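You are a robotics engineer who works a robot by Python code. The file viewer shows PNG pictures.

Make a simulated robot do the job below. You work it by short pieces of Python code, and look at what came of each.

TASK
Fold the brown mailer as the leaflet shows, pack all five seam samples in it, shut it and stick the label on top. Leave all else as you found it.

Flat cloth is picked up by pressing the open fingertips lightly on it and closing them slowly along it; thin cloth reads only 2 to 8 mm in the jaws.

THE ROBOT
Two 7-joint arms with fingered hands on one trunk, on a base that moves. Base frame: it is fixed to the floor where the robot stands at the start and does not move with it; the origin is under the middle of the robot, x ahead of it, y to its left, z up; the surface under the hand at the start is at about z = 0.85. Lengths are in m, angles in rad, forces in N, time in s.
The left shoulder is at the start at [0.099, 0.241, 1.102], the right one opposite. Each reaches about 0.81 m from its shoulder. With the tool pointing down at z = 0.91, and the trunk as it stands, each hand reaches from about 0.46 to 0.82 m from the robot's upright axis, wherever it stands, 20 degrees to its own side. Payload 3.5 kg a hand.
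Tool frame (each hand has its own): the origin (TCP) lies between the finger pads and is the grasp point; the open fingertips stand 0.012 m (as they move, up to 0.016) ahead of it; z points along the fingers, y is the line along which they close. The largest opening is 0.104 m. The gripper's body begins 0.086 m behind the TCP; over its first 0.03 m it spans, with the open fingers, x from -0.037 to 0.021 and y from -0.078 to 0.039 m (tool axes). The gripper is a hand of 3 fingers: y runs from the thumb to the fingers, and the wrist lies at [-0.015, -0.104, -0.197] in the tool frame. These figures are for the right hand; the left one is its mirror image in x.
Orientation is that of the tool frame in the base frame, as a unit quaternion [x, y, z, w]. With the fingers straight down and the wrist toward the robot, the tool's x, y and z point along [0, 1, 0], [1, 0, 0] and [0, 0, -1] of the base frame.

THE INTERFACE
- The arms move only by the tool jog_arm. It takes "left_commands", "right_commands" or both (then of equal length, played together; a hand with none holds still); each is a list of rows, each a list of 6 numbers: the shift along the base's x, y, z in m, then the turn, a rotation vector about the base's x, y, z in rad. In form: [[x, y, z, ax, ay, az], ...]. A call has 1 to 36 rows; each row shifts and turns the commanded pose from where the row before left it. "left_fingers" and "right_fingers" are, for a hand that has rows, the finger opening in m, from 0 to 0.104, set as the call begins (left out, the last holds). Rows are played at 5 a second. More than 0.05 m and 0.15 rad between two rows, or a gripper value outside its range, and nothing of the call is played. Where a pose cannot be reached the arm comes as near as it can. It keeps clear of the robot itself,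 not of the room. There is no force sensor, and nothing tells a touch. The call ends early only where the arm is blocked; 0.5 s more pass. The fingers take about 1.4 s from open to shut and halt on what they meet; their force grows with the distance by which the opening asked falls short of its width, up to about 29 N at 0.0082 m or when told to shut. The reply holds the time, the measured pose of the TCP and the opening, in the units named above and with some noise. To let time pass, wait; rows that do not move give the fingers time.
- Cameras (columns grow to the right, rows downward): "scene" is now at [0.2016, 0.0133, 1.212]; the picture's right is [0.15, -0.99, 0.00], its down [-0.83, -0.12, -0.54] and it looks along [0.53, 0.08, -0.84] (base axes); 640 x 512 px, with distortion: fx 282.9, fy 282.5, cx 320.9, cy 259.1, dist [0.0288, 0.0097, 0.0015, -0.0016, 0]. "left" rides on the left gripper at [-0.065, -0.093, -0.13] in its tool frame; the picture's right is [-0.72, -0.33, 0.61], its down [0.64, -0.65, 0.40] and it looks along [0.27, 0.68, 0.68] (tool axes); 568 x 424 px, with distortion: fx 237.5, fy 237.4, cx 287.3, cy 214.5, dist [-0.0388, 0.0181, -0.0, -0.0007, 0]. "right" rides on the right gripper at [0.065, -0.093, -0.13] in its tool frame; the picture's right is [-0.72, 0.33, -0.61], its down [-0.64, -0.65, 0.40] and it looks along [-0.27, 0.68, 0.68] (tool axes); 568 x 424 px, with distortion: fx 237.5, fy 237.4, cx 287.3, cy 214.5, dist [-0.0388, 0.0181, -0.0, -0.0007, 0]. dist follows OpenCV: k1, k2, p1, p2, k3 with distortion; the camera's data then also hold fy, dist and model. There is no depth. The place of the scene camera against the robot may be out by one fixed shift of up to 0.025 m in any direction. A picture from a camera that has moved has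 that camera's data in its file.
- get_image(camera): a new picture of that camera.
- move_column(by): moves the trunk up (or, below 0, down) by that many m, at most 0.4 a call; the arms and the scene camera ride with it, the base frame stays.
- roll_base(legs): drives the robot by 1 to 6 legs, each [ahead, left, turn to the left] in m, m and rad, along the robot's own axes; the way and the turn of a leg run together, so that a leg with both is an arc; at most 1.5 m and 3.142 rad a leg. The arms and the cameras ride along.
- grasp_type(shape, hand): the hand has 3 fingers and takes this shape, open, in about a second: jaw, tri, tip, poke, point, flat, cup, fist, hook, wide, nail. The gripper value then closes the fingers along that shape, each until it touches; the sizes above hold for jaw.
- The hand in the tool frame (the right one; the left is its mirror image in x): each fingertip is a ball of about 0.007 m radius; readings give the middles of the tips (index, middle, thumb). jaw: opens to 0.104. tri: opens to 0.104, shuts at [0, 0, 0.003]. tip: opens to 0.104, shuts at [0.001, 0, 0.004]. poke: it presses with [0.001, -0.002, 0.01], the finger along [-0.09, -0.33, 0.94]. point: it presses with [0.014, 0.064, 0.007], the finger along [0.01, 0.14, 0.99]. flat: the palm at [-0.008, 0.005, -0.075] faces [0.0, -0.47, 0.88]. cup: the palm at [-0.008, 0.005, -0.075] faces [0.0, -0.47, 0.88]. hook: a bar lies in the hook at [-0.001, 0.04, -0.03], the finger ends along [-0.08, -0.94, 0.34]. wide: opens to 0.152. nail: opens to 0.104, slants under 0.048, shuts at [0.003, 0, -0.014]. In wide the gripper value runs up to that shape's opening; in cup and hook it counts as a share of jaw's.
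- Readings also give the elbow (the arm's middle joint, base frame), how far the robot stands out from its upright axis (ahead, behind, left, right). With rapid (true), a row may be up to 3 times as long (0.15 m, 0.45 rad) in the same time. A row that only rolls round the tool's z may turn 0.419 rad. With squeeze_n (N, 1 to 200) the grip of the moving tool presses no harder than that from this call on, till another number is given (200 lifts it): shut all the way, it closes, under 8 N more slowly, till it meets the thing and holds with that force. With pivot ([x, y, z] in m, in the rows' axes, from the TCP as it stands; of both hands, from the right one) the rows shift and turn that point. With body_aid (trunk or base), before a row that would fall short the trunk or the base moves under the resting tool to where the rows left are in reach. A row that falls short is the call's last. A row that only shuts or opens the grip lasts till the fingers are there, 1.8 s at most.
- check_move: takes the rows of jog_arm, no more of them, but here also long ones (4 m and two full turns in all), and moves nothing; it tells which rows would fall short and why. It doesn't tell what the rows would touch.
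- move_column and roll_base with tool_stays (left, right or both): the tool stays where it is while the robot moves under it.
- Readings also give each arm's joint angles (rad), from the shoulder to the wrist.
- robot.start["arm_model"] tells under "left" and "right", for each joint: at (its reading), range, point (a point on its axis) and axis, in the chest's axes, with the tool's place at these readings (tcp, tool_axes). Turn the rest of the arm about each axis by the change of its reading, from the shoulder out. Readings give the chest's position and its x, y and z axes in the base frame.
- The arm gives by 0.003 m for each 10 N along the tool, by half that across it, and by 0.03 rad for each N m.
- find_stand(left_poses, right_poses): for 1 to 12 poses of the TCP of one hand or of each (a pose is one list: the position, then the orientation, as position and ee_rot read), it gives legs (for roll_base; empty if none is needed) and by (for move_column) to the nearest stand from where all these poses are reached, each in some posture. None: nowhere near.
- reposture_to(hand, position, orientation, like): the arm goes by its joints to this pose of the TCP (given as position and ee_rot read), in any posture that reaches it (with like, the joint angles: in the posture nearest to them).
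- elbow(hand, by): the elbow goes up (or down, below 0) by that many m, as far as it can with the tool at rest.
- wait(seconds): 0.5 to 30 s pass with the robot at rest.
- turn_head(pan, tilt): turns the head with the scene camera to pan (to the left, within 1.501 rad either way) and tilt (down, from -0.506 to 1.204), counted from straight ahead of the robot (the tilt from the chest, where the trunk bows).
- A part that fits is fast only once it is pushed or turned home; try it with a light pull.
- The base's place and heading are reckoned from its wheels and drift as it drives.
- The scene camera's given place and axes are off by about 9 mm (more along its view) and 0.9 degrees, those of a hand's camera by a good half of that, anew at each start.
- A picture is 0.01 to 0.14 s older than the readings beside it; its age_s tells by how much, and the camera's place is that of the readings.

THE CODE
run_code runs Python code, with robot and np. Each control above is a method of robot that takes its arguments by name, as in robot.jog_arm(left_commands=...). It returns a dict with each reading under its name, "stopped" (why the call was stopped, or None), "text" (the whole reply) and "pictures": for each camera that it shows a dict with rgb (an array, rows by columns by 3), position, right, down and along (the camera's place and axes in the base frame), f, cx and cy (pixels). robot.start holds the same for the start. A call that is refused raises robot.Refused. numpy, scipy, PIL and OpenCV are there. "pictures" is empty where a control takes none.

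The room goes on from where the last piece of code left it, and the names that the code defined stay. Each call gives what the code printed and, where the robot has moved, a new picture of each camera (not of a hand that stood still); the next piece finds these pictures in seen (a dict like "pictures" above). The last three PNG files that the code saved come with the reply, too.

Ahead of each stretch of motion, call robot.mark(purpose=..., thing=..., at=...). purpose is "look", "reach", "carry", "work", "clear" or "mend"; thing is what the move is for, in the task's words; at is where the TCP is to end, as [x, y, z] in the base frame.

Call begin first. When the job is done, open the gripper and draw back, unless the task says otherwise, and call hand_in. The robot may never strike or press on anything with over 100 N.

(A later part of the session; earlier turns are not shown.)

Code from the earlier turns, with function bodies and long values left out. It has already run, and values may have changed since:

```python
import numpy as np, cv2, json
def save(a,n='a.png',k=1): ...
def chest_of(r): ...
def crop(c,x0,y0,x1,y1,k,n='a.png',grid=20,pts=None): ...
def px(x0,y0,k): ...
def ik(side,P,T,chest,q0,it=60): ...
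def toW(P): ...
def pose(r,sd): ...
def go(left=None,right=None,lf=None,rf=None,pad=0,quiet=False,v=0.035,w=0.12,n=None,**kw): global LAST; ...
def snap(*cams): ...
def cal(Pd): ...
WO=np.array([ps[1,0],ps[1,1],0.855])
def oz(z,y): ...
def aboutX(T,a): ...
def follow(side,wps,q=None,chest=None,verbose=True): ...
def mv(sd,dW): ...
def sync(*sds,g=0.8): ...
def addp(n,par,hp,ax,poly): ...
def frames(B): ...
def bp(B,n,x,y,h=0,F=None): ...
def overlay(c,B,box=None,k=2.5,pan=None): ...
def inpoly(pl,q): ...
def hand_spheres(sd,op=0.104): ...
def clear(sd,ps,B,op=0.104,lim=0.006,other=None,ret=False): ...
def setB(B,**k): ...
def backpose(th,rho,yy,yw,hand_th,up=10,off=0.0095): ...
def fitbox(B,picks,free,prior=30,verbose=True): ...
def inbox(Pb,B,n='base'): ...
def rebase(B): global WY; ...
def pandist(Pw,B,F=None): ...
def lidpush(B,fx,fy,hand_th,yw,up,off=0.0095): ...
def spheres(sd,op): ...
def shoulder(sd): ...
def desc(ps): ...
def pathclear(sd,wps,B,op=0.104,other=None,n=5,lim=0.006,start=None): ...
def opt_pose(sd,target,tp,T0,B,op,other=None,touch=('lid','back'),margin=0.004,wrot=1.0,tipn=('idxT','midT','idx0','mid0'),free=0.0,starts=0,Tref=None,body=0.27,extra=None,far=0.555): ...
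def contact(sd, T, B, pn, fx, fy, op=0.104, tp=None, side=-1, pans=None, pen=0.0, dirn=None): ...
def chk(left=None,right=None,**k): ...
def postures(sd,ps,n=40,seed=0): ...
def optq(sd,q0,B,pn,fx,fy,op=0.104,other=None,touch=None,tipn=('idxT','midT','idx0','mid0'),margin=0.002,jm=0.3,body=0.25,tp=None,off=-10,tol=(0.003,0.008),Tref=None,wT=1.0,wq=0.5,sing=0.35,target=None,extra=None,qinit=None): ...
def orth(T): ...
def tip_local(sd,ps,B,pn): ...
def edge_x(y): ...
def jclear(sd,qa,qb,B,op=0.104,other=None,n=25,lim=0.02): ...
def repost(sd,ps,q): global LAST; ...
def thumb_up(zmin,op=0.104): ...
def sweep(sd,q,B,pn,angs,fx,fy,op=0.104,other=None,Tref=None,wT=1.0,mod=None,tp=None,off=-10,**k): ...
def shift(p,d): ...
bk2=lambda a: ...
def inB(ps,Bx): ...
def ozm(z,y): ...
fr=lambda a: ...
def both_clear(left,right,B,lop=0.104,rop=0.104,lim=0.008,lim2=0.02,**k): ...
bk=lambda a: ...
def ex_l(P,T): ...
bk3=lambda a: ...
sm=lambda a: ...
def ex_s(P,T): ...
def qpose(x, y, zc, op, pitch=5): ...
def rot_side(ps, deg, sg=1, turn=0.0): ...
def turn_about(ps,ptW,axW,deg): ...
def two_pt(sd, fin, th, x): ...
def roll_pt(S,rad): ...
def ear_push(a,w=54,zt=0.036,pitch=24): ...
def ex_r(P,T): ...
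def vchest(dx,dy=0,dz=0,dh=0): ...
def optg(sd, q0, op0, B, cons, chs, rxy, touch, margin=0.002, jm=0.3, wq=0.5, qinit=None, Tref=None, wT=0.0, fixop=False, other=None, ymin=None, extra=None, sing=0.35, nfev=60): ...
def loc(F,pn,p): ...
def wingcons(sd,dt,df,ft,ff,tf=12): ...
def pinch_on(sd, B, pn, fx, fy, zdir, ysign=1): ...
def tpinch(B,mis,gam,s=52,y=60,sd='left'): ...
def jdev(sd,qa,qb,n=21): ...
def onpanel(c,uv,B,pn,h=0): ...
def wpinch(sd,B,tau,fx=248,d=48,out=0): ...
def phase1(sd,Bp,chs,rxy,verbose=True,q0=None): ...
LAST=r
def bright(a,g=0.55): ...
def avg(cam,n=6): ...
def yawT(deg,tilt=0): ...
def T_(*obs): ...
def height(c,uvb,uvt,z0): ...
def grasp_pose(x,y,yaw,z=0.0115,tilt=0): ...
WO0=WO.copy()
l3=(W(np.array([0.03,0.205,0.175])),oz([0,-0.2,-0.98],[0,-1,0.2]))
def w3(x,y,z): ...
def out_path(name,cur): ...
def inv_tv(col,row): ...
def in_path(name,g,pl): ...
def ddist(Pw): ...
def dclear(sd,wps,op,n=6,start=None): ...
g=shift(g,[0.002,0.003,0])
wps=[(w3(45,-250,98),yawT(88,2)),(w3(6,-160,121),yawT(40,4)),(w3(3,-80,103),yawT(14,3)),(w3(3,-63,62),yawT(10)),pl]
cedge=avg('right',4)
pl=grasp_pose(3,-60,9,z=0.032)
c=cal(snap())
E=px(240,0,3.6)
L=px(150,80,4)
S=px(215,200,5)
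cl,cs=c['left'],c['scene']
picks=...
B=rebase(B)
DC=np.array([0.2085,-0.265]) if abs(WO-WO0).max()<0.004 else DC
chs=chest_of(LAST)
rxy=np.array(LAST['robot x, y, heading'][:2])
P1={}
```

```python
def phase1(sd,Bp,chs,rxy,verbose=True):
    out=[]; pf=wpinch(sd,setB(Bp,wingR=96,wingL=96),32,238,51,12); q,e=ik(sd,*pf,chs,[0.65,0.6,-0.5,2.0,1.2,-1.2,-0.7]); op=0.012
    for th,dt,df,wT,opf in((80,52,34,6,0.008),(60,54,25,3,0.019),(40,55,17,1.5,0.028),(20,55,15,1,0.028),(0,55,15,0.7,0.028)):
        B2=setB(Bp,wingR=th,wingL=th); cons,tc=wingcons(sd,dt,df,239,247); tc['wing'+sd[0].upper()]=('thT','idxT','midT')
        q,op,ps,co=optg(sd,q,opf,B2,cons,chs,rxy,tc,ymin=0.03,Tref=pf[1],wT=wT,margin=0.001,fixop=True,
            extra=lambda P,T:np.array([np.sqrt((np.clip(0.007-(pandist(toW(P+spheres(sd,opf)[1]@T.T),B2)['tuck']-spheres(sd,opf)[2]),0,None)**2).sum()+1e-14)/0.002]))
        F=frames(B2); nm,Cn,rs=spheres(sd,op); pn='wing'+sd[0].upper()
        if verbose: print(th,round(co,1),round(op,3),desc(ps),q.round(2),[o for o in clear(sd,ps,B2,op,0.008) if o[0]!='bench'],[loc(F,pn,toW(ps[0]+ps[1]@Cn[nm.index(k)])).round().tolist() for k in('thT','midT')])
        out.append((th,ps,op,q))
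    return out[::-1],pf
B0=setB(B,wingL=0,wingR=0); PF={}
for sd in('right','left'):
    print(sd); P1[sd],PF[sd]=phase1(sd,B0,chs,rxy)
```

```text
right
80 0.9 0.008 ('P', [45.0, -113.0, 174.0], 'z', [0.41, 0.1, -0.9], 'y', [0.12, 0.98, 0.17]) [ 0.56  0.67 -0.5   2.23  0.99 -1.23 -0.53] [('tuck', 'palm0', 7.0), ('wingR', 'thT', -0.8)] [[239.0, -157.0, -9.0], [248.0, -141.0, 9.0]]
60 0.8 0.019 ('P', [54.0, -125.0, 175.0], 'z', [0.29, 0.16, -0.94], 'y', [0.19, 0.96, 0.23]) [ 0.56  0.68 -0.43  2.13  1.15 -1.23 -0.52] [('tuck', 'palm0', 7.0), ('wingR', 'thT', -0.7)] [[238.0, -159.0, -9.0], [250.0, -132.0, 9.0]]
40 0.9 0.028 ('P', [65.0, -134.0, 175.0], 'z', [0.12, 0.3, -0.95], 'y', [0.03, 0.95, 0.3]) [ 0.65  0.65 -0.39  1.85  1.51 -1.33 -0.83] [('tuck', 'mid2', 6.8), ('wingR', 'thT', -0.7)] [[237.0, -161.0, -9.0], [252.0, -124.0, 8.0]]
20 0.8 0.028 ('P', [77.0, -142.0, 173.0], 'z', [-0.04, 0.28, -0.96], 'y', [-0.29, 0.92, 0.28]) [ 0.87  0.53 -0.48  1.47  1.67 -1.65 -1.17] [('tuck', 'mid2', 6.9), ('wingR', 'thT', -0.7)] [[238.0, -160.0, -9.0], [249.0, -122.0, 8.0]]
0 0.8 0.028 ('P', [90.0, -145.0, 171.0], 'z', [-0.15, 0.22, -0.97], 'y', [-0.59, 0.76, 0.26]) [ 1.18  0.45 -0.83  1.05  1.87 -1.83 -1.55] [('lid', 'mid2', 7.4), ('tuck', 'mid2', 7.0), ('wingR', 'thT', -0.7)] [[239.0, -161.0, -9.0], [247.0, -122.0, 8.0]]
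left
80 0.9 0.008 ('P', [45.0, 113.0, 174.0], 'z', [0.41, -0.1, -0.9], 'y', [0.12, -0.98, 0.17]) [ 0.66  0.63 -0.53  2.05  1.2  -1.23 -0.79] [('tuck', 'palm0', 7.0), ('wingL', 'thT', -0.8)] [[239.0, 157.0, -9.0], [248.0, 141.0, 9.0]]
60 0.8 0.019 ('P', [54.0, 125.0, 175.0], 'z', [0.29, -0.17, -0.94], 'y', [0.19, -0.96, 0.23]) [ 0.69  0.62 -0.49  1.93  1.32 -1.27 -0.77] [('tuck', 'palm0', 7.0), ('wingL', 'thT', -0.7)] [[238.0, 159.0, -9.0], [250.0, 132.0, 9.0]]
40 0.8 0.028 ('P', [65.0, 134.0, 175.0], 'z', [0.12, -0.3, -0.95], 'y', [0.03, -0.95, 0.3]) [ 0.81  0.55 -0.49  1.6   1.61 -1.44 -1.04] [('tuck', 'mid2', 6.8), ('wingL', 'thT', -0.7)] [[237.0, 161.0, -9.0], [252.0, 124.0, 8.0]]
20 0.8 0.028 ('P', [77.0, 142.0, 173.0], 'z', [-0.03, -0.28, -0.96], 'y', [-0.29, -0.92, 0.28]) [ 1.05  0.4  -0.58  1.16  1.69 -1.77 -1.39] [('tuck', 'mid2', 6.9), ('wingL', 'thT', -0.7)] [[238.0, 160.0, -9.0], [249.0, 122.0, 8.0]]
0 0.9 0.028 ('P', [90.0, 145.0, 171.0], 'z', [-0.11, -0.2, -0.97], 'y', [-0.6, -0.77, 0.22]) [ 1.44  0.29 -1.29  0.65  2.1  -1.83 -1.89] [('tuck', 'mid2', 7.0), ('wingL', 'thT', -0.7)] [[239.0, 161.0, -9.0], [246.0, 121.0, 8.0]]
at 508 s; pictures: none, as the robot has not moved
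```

```python
SP={sd:P1[sd][0][1] for sd in P1}
def outw(sd,ps,d,dx=0,dz=0): return shift(ps,[dx,d*(1 if sd=='left' else -1),dz])
Ql=outw('left',SP['left'],0.04,-0.006); Qr=outw('right',SP['right'],0.04,-0.004)
apL=[(w3(55,200,174),oz([-0.06,-0.2,-0.97],[-0.35,-0.92,0.2])),Ql,outw('left',SP['left'],0.004)]
apR=[(w3(3,-62,70),yawT(10)),(w3(4,-90,115),yawT(25,4)),(w3(14,-160,152),yawT(70,8)),(w3(52,-196,170),oz([-0.08,0.2,-0.97],[-0.35,0.92,0.2])),Qr,outw('right',SP['right'],0.004)]
print('L'); pathclear('left',apL,B,0.046,lim=0.008,n=5); follow('left',apL)
print('R'); pathclear('right',apR[:2],B,0.072,lim=0.008,n=5); pathclear('right',apR,B,0.046,lim=0.008,n=5); follow('right',apR); print(dclear('right',apR,0.046))
chk(left=apL,right=apR,v=0.035,w=0.14)
```

```text
L
2.6 [('wingL', 'thT', 6.6)]
2.8 [('wingL', 'thT', 2.9)]
3.0 [('wingL', 'thT', 3.3)]
[ 1.19  0.63 -0.92  1.19  1.95 -1.72 -1.49] 0.0 elbow [-0.15  0.39  0.31] wrist [0.12 0.33 0.35]
[ 1.36  0.34 -1.02  0.67  1.87 -1.96 -1.9 ] 0.0 elbow [-0.1   0.31  0.34] wrist [0.18 0.3  0.34]
[ 1.37  0.27 -1.02  0.65  1.87 -1.92 -1.86] 0.0 elbow [-0.09  0.29  0.34] wrist [0.18 0.26 0.34]
R
5.6 [('wingR', 'thT', 6.2)]
5.8 [('wingR', 'thT', 2.0)]
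6.0 [('wingR', 'thT', 2.0)]
[ 0.43  0.26 -0.83  2.15 -0.02 -1.72  0.79] 0.0 elbow [-0.21 -0.32  0.14] wrist [-0.1  -0.09  0.27]
[ 0.46  0.43 -0.72  2.32  0.25 -1.63  0.6 ] 0.0 elbow [-0.2  -0.37  0.16] wrist [-0.1  -0.15  0.3 ]
[ 0.54  0.85 -0.47  2.15  1.3  -1.23 -0.31] 0.0 elbow [-0.2  -0.48  0.23] wrist [-0.02 -0.29  0.33]
[ 0.88  0.69 -0.55  1.52  1.8  -1.7  -1.21] 0.0 elbow [-0.13 -0.43  0.26] wrist [ 0.12 -0.33  0.34]
[ 1.11  0.49 -0.67  1.08  1.78 -1.94 -1.57] 0.0 elbow [-0.08 -0.37  0.29] wrist [ 0.19 -0.3   0.33]
[ 1.13  0.42 -0.69  1.05  1.76 -1.9  -1.54] 0.0 elbow [-0.07 -0.35  0.29] wrist [ 0.19 -0.26  0.33]
((81, 'thT'), 5.0)
every row is in reach
at 508 s; pictures: scene
```

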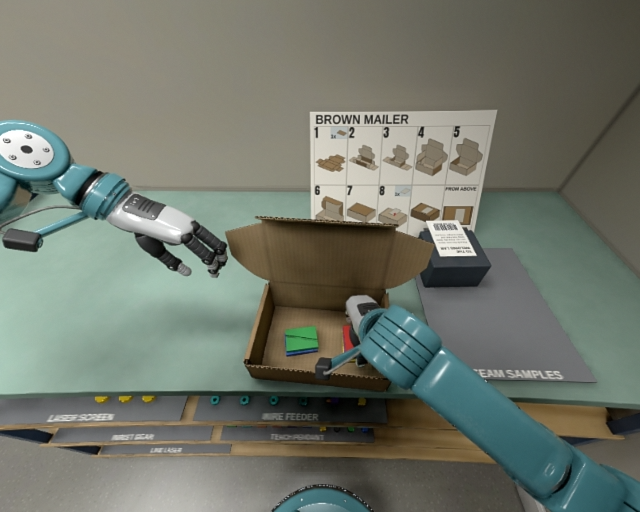

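```python
Ql=outw('left',SP['left'],0.042,-0.003); Qr=outw('right',SP['right'],0.042,0)
robot.mark(purpose='reach',thing='the two wings of the lid',at=SP['right'][0].tolist())
r=go(right=apR[:2],v=0.03,w=0.14,quiet=True)
r=go(left=[apL[0],Ql],right=apR[2:4]+[Qr],lf=0.052,rf=0.052,v=0.035,w=0.145)
c=cal(snap()); save(overlay(c['left'],B,(120,100,460,424),3.2),'a.png'); save(overlay(c['right'],B,(110,100,450,424),3.2),'b.png'); save(overlay(c['scene'],B,(140,160,520,400),3),'c.png')
```

```text
left wide w 0.0511 TCP [ 85.6 185.4 169.7] err [-1.  -1.5 -1. ] rot [0.2 0.2 0.2] q [ 1.37  0.32 -1.    0.64  1.85 -1.97 -1.91]
   tipsW [[62.1, 163.0, 173.4], [74.5, 152.9, 173.7], [105.7, 211.7, 159.1]] tool [[-5.2, 32.1, 3.3], [10.8, 32.7, 3.7], [-0.1, -34.6, 3.0]]
right jaw w 0.0512 TCP [  89.1 -187.6  172. ] err [-0.6 -0.6  0.8] rot [ 0.3 -0.2  0.4] q [ 1.14  0.51 -0.73  1.04  1.83 -1.92 -1.6 ]
   tipsW [[63.7, -165.6, 176.2], [77.2, -155.5, 177.3], [109.0, -212.2, 160.6]] tool [[6.5, 33.0, 4.5], [-10.4, 32.9, 3.7], [-0.4, -33.5, 2.7]]
at 513 s; pictures: scene, right, left, a.png, b.png, c.png
```

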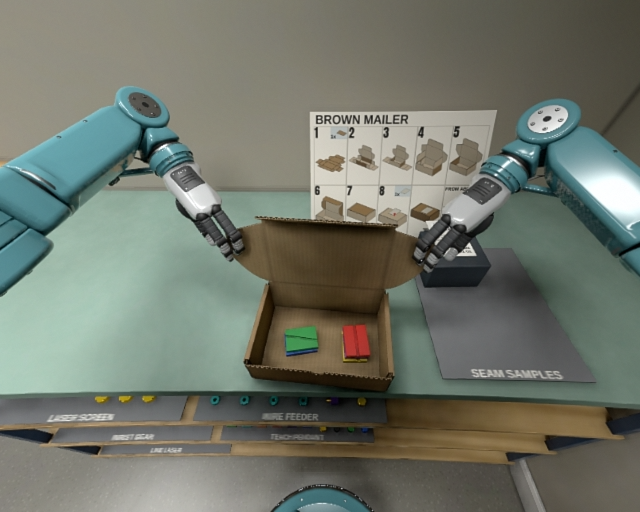

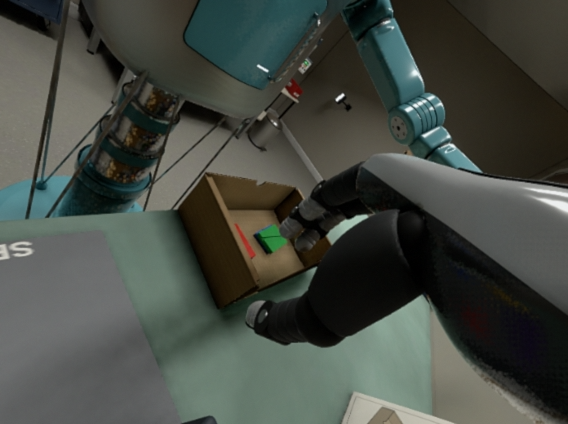

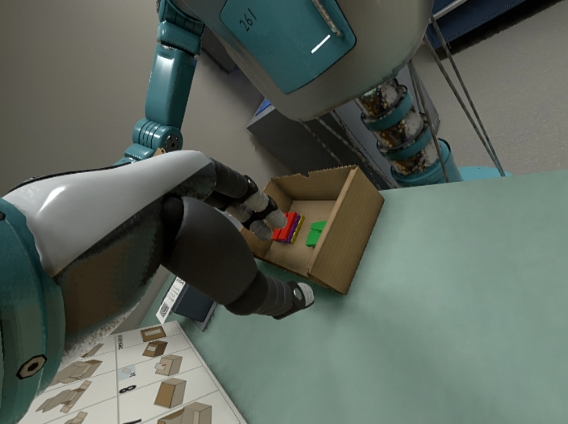

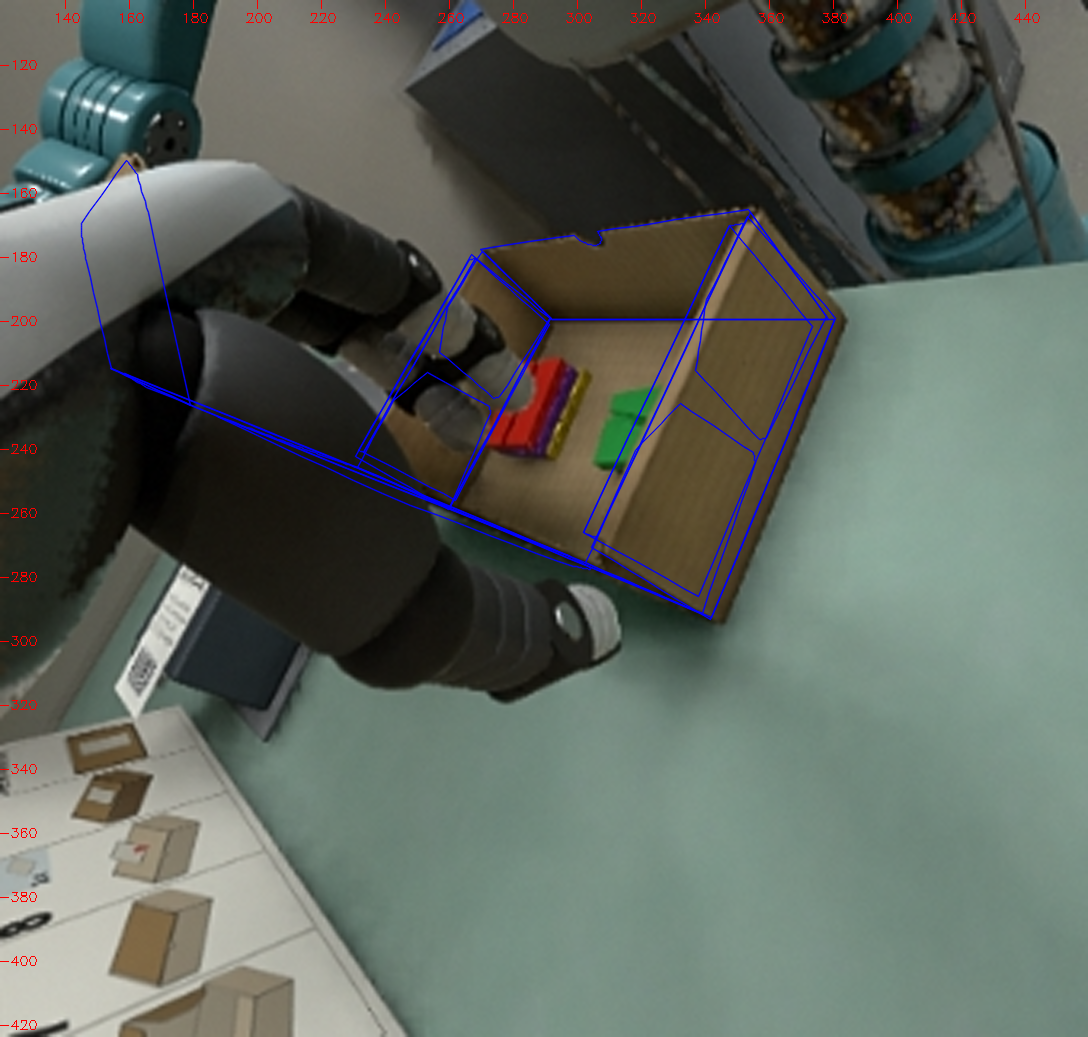

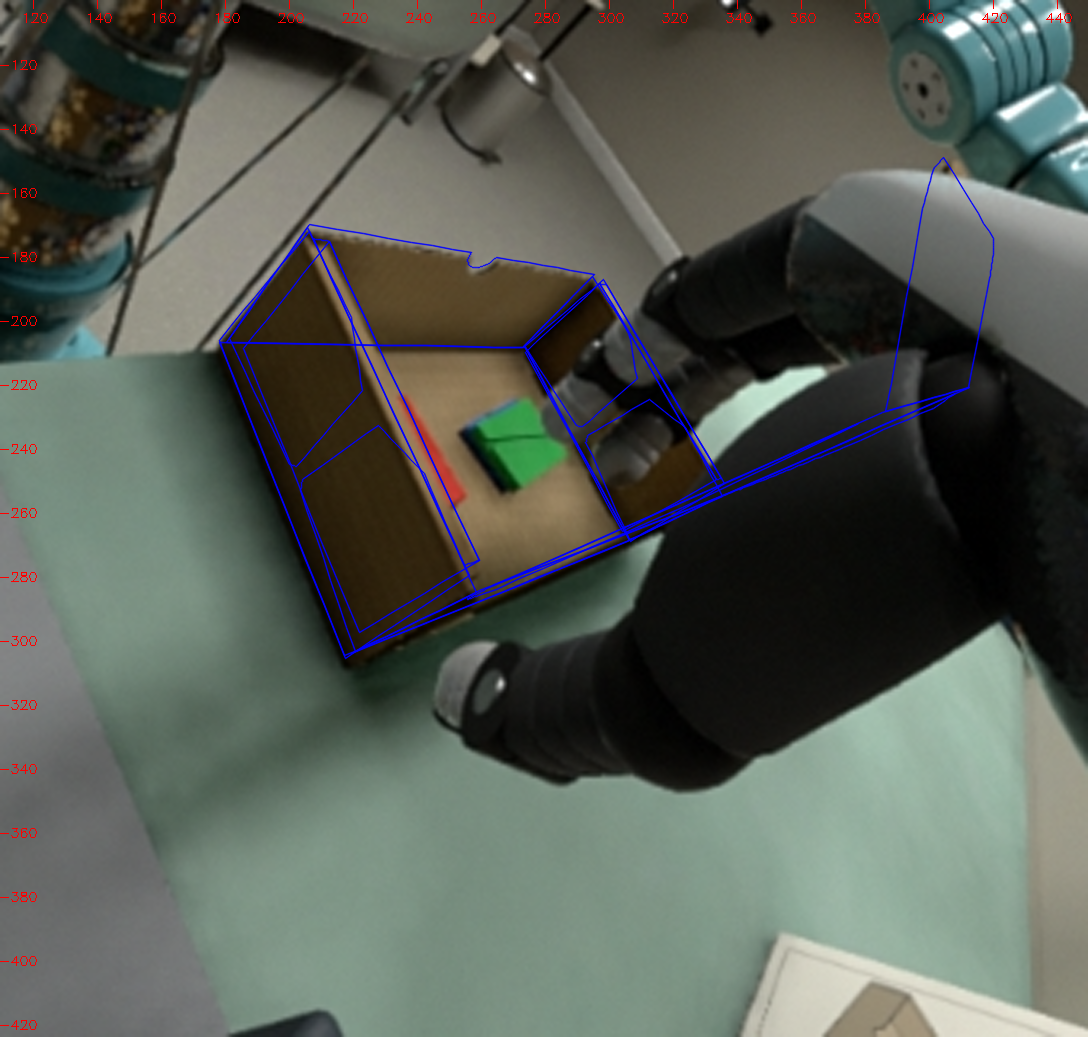

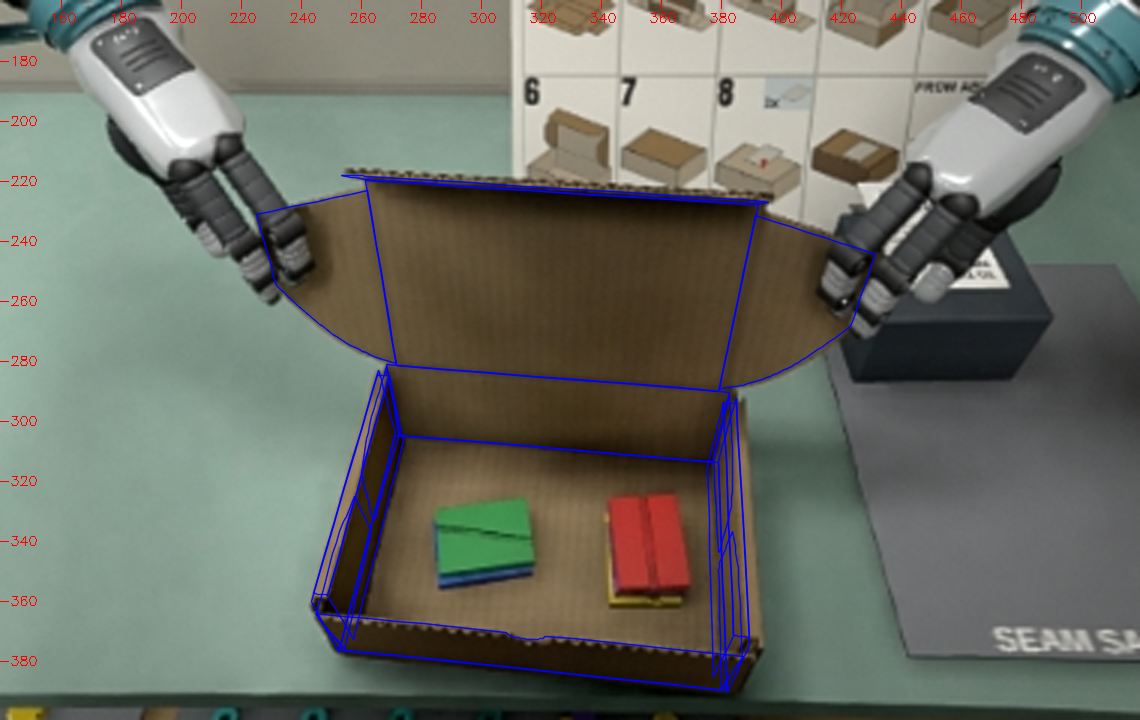

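```python
OFF={'left':np.array([0.0015,0.001,0.0005]),'right':np.array([0.003,0.0,-0.0005])}
def P1p(sd,i): return shift(P1[sd][i][1],OFF[sd])
r=go(left=[outw('left',P1p('left',0),0.02,0.001),outw('left',P1p('left',0),0.002)],right=[outw('right',P1p('right',0),0.02,0.002),outw('right',P1p('right',0),0.002,0.001)],v=0.012,quiet=True)
robot.mark(purpose='work',thing='the two wings of the lid',at=PF['right'][0].tolist())
r=go(left=[P1p('left',0)],right=[P1p('right',0)],lf=0.028,rf=0.028,n=1,pad=1,squeeze_n=200)
chk(left=[P1p('left',i) for i in(1,2,3,4)]+[PF['left']],right=[P1p('right',i) for i in(1,2,3,4)]+[PF['right']],v=0.006,w=0.07)
c=cal(snap()); crop(c['scene'],160,160,500,400,3.4,'c.png'); crop(c['left'],180,130,400,340,4.5,'a.png'); crop(c['right'],170,130,390,340,4.5,'b.png')
```

```text
left wide w 0.032 TCP [ 90.6 144.4 171.3] err [-0.5 -1.5  0.1] rot [0.2 0.2 0.2] q [ 1.36  0.25 -0.99  0.64  1.84 -1.92 -1.86]
   tipsW [[73.9, 131.4, 172.0], [86.3, 120.0, 172.7], [102.9, 161.5, 164.3]] tool [[-5.5, 20.1, 3.7], [11.3, 21.7, 3.9], [-0.7, -22.1, 2.1]]
right jaw w 0.0304 TCP [  92.6 -145.8  171.3] err [-0.2 -0.8  0.6] rot [ 0.1 -0.3  0.2] q [ 1.17  0.44 -0.79  1.02  1.83 -1.85 -1.57]
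   tipsW [[74.8, -133.1, 172.5], [87.0, -120.6, 174.0], [104.5, -161.0, 163.0]] tool [[6.3, 20.6, 4.2], [-11.0, 23.3, 3.7], [0.0, -20.8, 3.0]]
every row is in reach
at 515 s; pictures: scene, right, left, c.png, a.png, b.png
```

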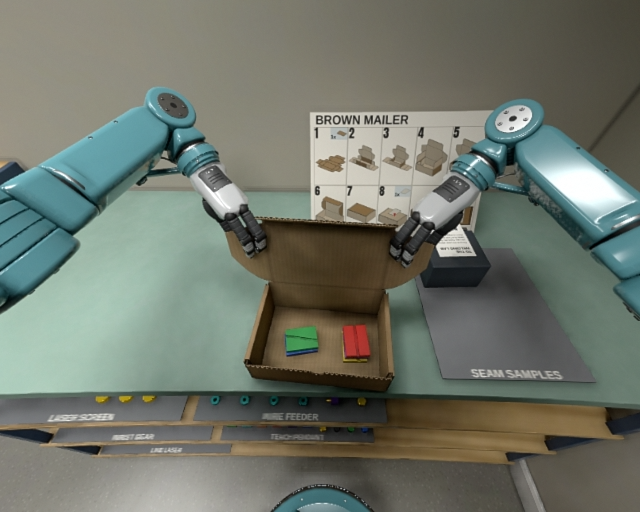

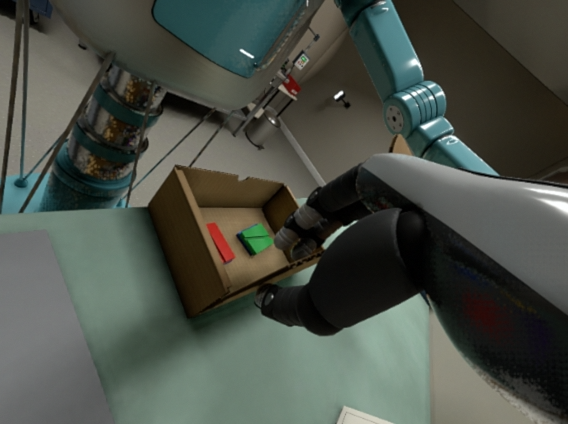

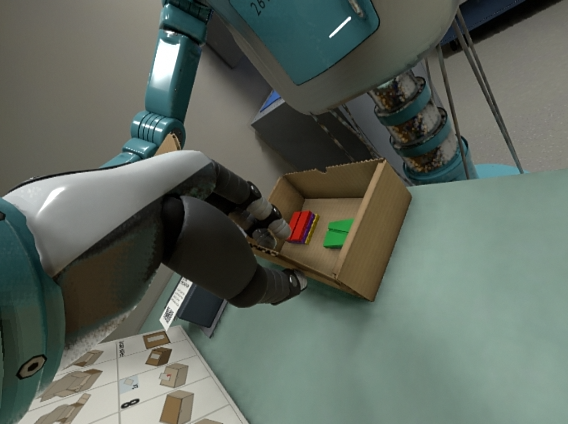

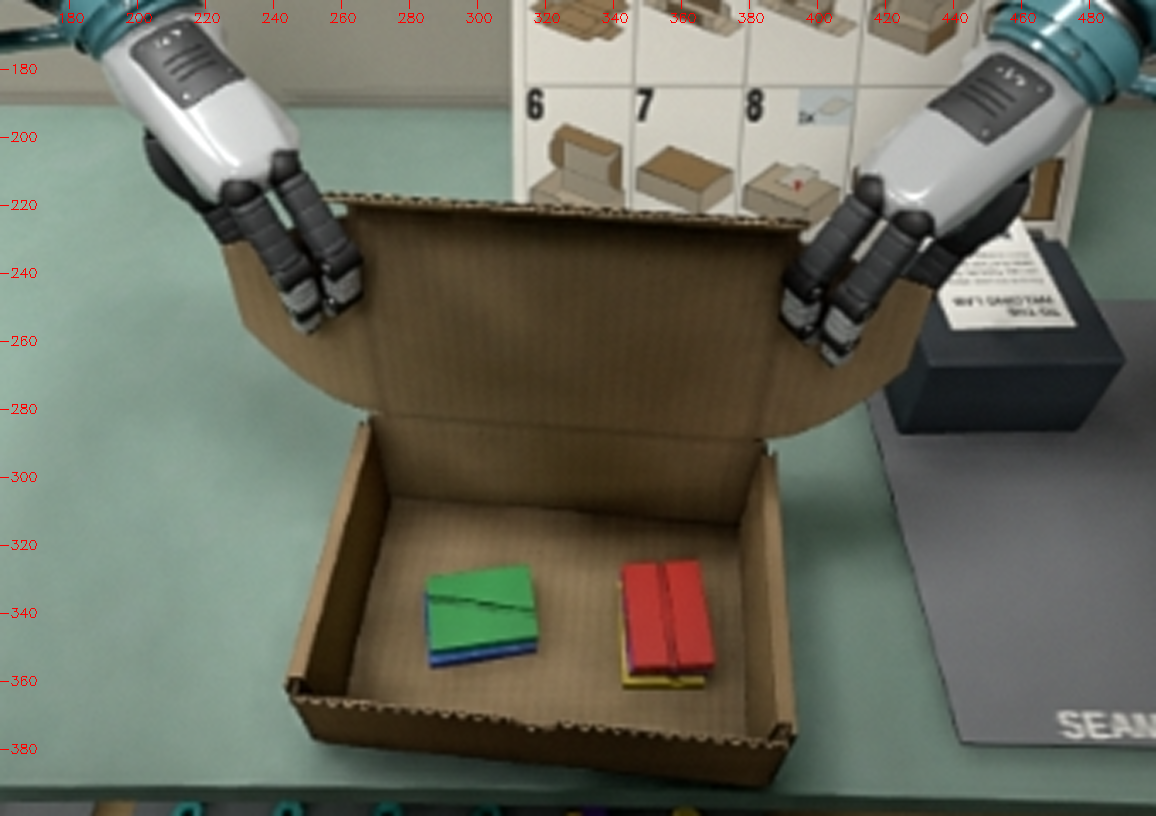

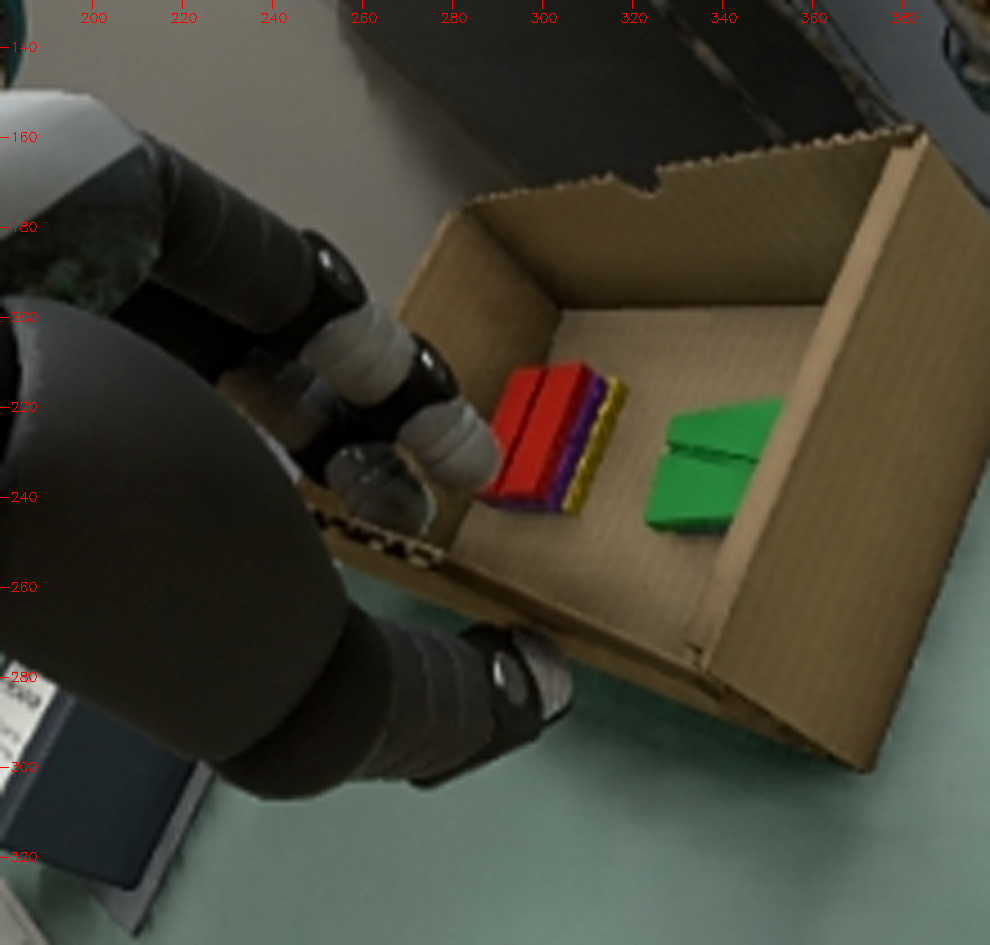

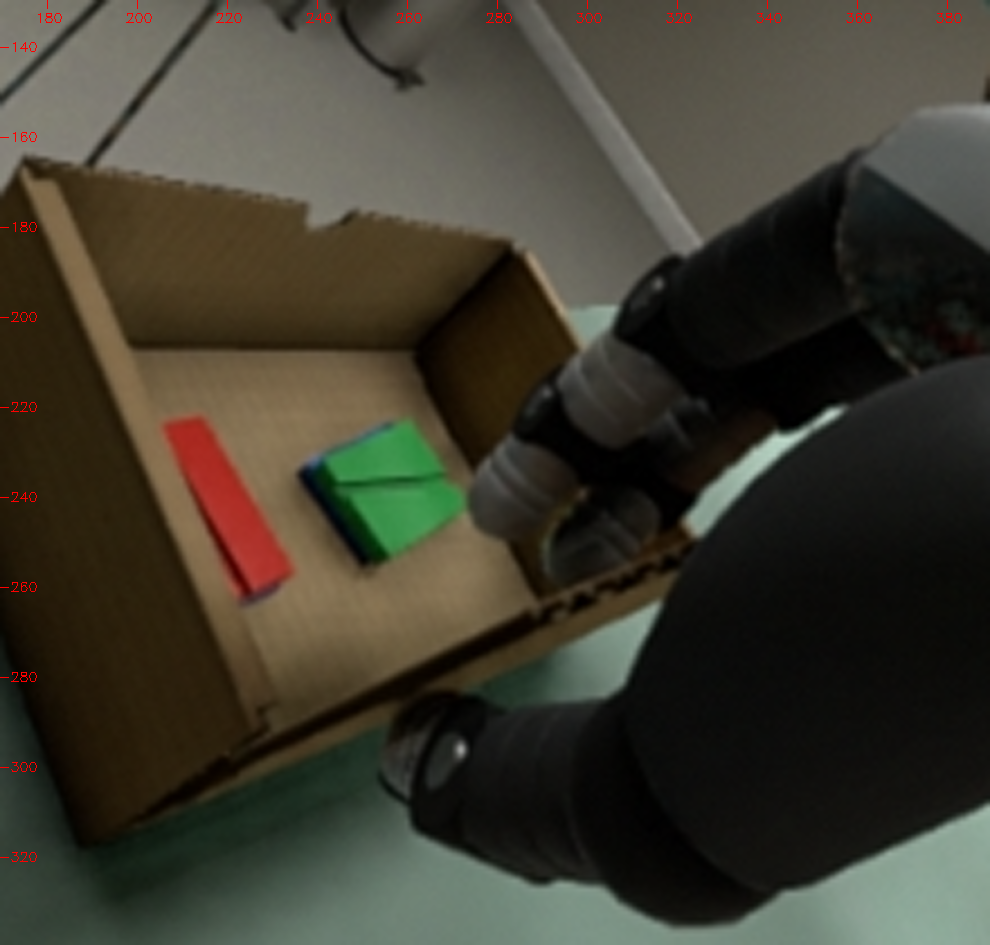

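```python
r=go(left=[P1p('left',1),P1p('left',2)],right=[P1p('right',1),P1p('right',2)],v=0.005,w=0.07)
c=cal(snap()); B2=setB(B,wingL=40,wingR=40)
save(overlay(c['scene'],B2,(160,160,500,400),3.4),'c.png'); save(overlay(c['left'],B2,(180,130,400,340),4.5),'a.png'); save(overlay(c['right'],B2,(170,130,390,340),4.5),'b.png')
```

```text
left wide w 0.0283 TCP [ 66.2 133.4 175.8] err [-0.2 -2.   0.7] rot [-0.   0.  -0.2] q [ 1.    0.74 -0.85  1.6   1.85 -1.19 -1.09]
   tipsW [[61.0, 113.0, 177.6], [79.0, 112.9, 179.0], [68.6, 154.6, 166.9]] tool [[-6.2, 19.8, 3.8], [11.8, 20.8, 4.6], [2.7, -22.8, 2.4]]
right jaw w 0.0245 TCP [  66.5 -136.   174.7] err [-1.4 -1.6  0.6] rot [ 0.1 -0.4  0.3] q [ 0.78  0.81 -0.64  1.84  1.66 -1.12 -0.86]
   tipsW [[61.3, -117.3, 176.5], [77.4, -114.5, 177.1], [68.2, -154.6, 165.4]] tool [[6.0, 18.2, 3.3], [-9.8, 21.4, 5.5], [-1.7, -20.5, 3.4]]
at 518 s; pictures: scene, right, left, c.png, a.png, b.png
```

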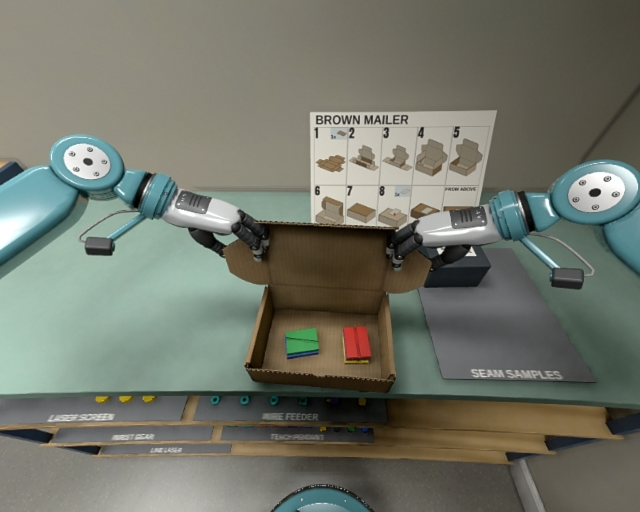

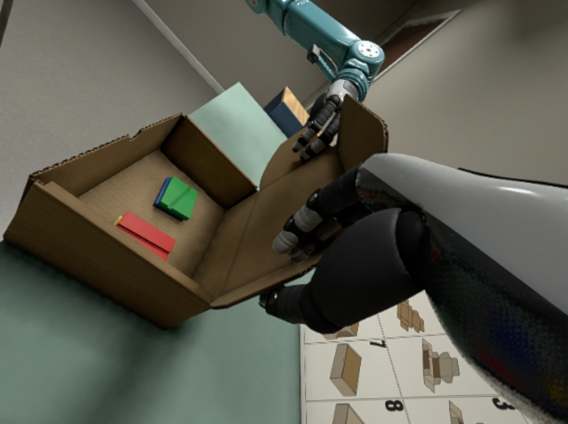

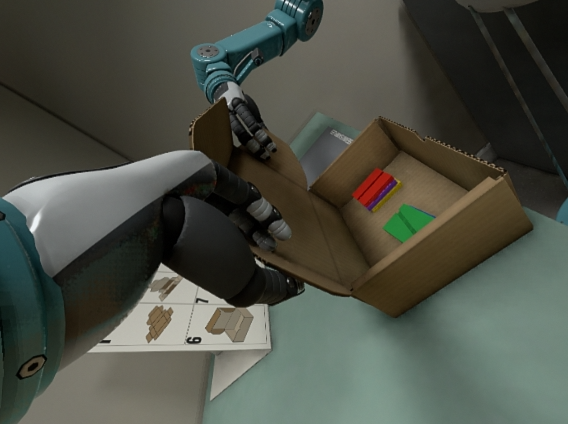

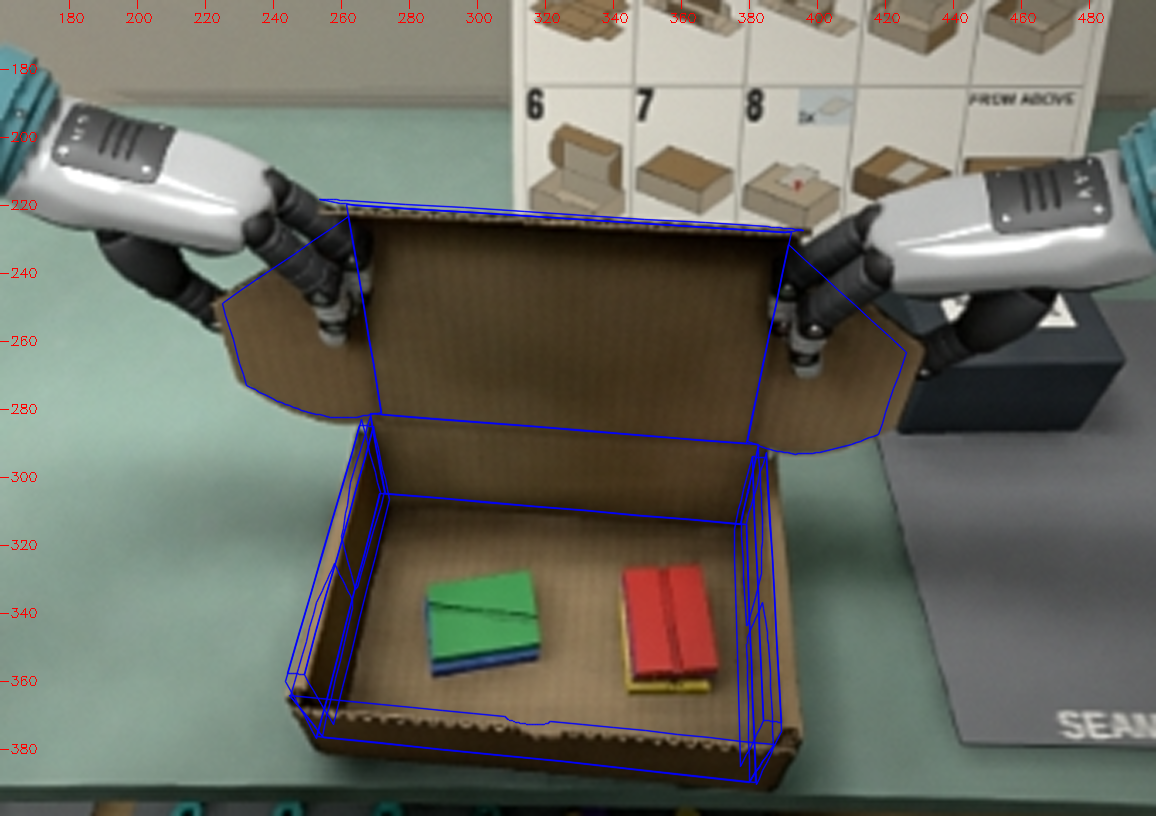

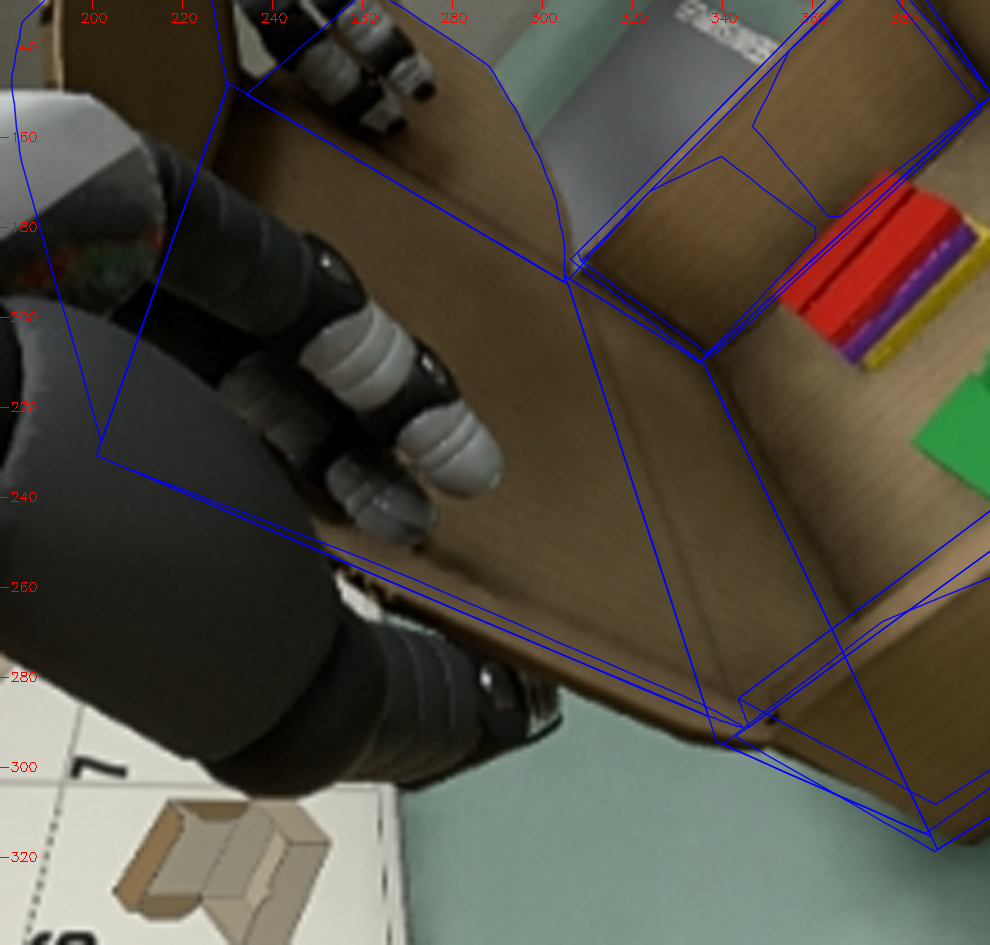

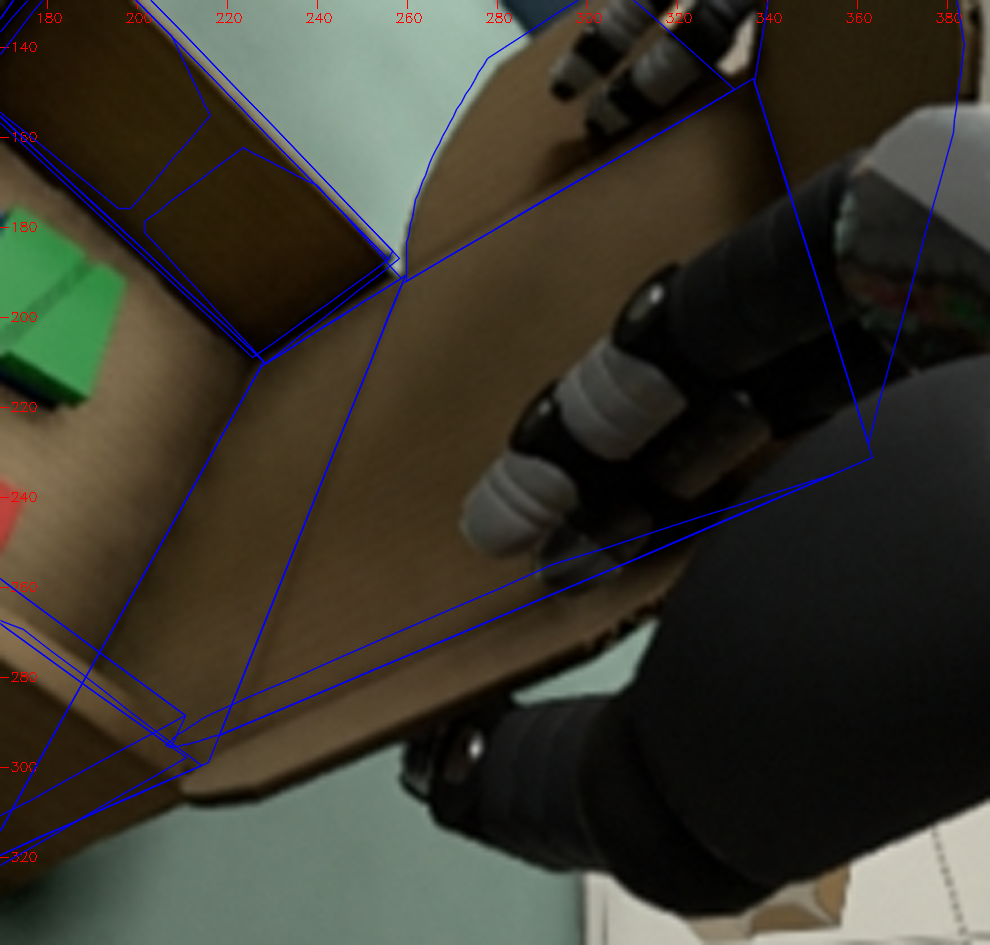

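```python
OFF={'left':np.array([0.003,0.001,0.0]),'right':np.array([0.004,0.0,-0.0005])}
r=go(left=[P1p('left',3)],right=[P1p('right',3)],lf=0.019,rf=0.019,n=3,quiet=True)
r=go(left=[P1p('left',4)],right=[P1p('right',4)],lf=0.008,rf=0.008,n=3)
c=cal(snap()); B2=setB(B,wingL=80,wingR=80)
save(overlay(c['scene'],B2,(160,160,500,400),3.4),'c.png'); save(overlay(c['left'],B2,(160,60,440,340),4),'a.png'); save(overlay(c['right'],B2,(130,60,410,340),4),'b.png')
```

```text
left wide w 0.0087 TCP [ 47.8 112.9 173.2] err [-0.4 -1.  -1. ] rot [-0.2 -0.1  0.1] q [ 0.94  0.86 -0.93  2.05  1.31 -0.92 -0.68]
   tipsW [[43.8, 108.9, 170.8], [60.2, 104.0, 177.0], [49.2, 119.9, 172.4]] tool [[-5.3, 3.0, 0.9], [11.0, 10.9, 2.6], [2.2, -6.8, 0.5]]
right jaw w 0.0096 TCP [  48.4 -113.   174.1] err [-0.9 -0.1  0.4] rot [-0.1 -0.2  0.3] q [ 0.74  0.84 -0.74  2.22  1.04 -1.03 -0.42]
   tipsW [[46.3, -106.0, 171.3], [60.9, -104.5, 178.6], [47.6, -117.8, 172.2]] tool [[4.2, 6.2, 2.4], [-11.6, 10.5, 2.0], [0.6, -5.1, 0.9]]
at 521 s; pictures: scene, right, left, c.png, a.png, b.png
```

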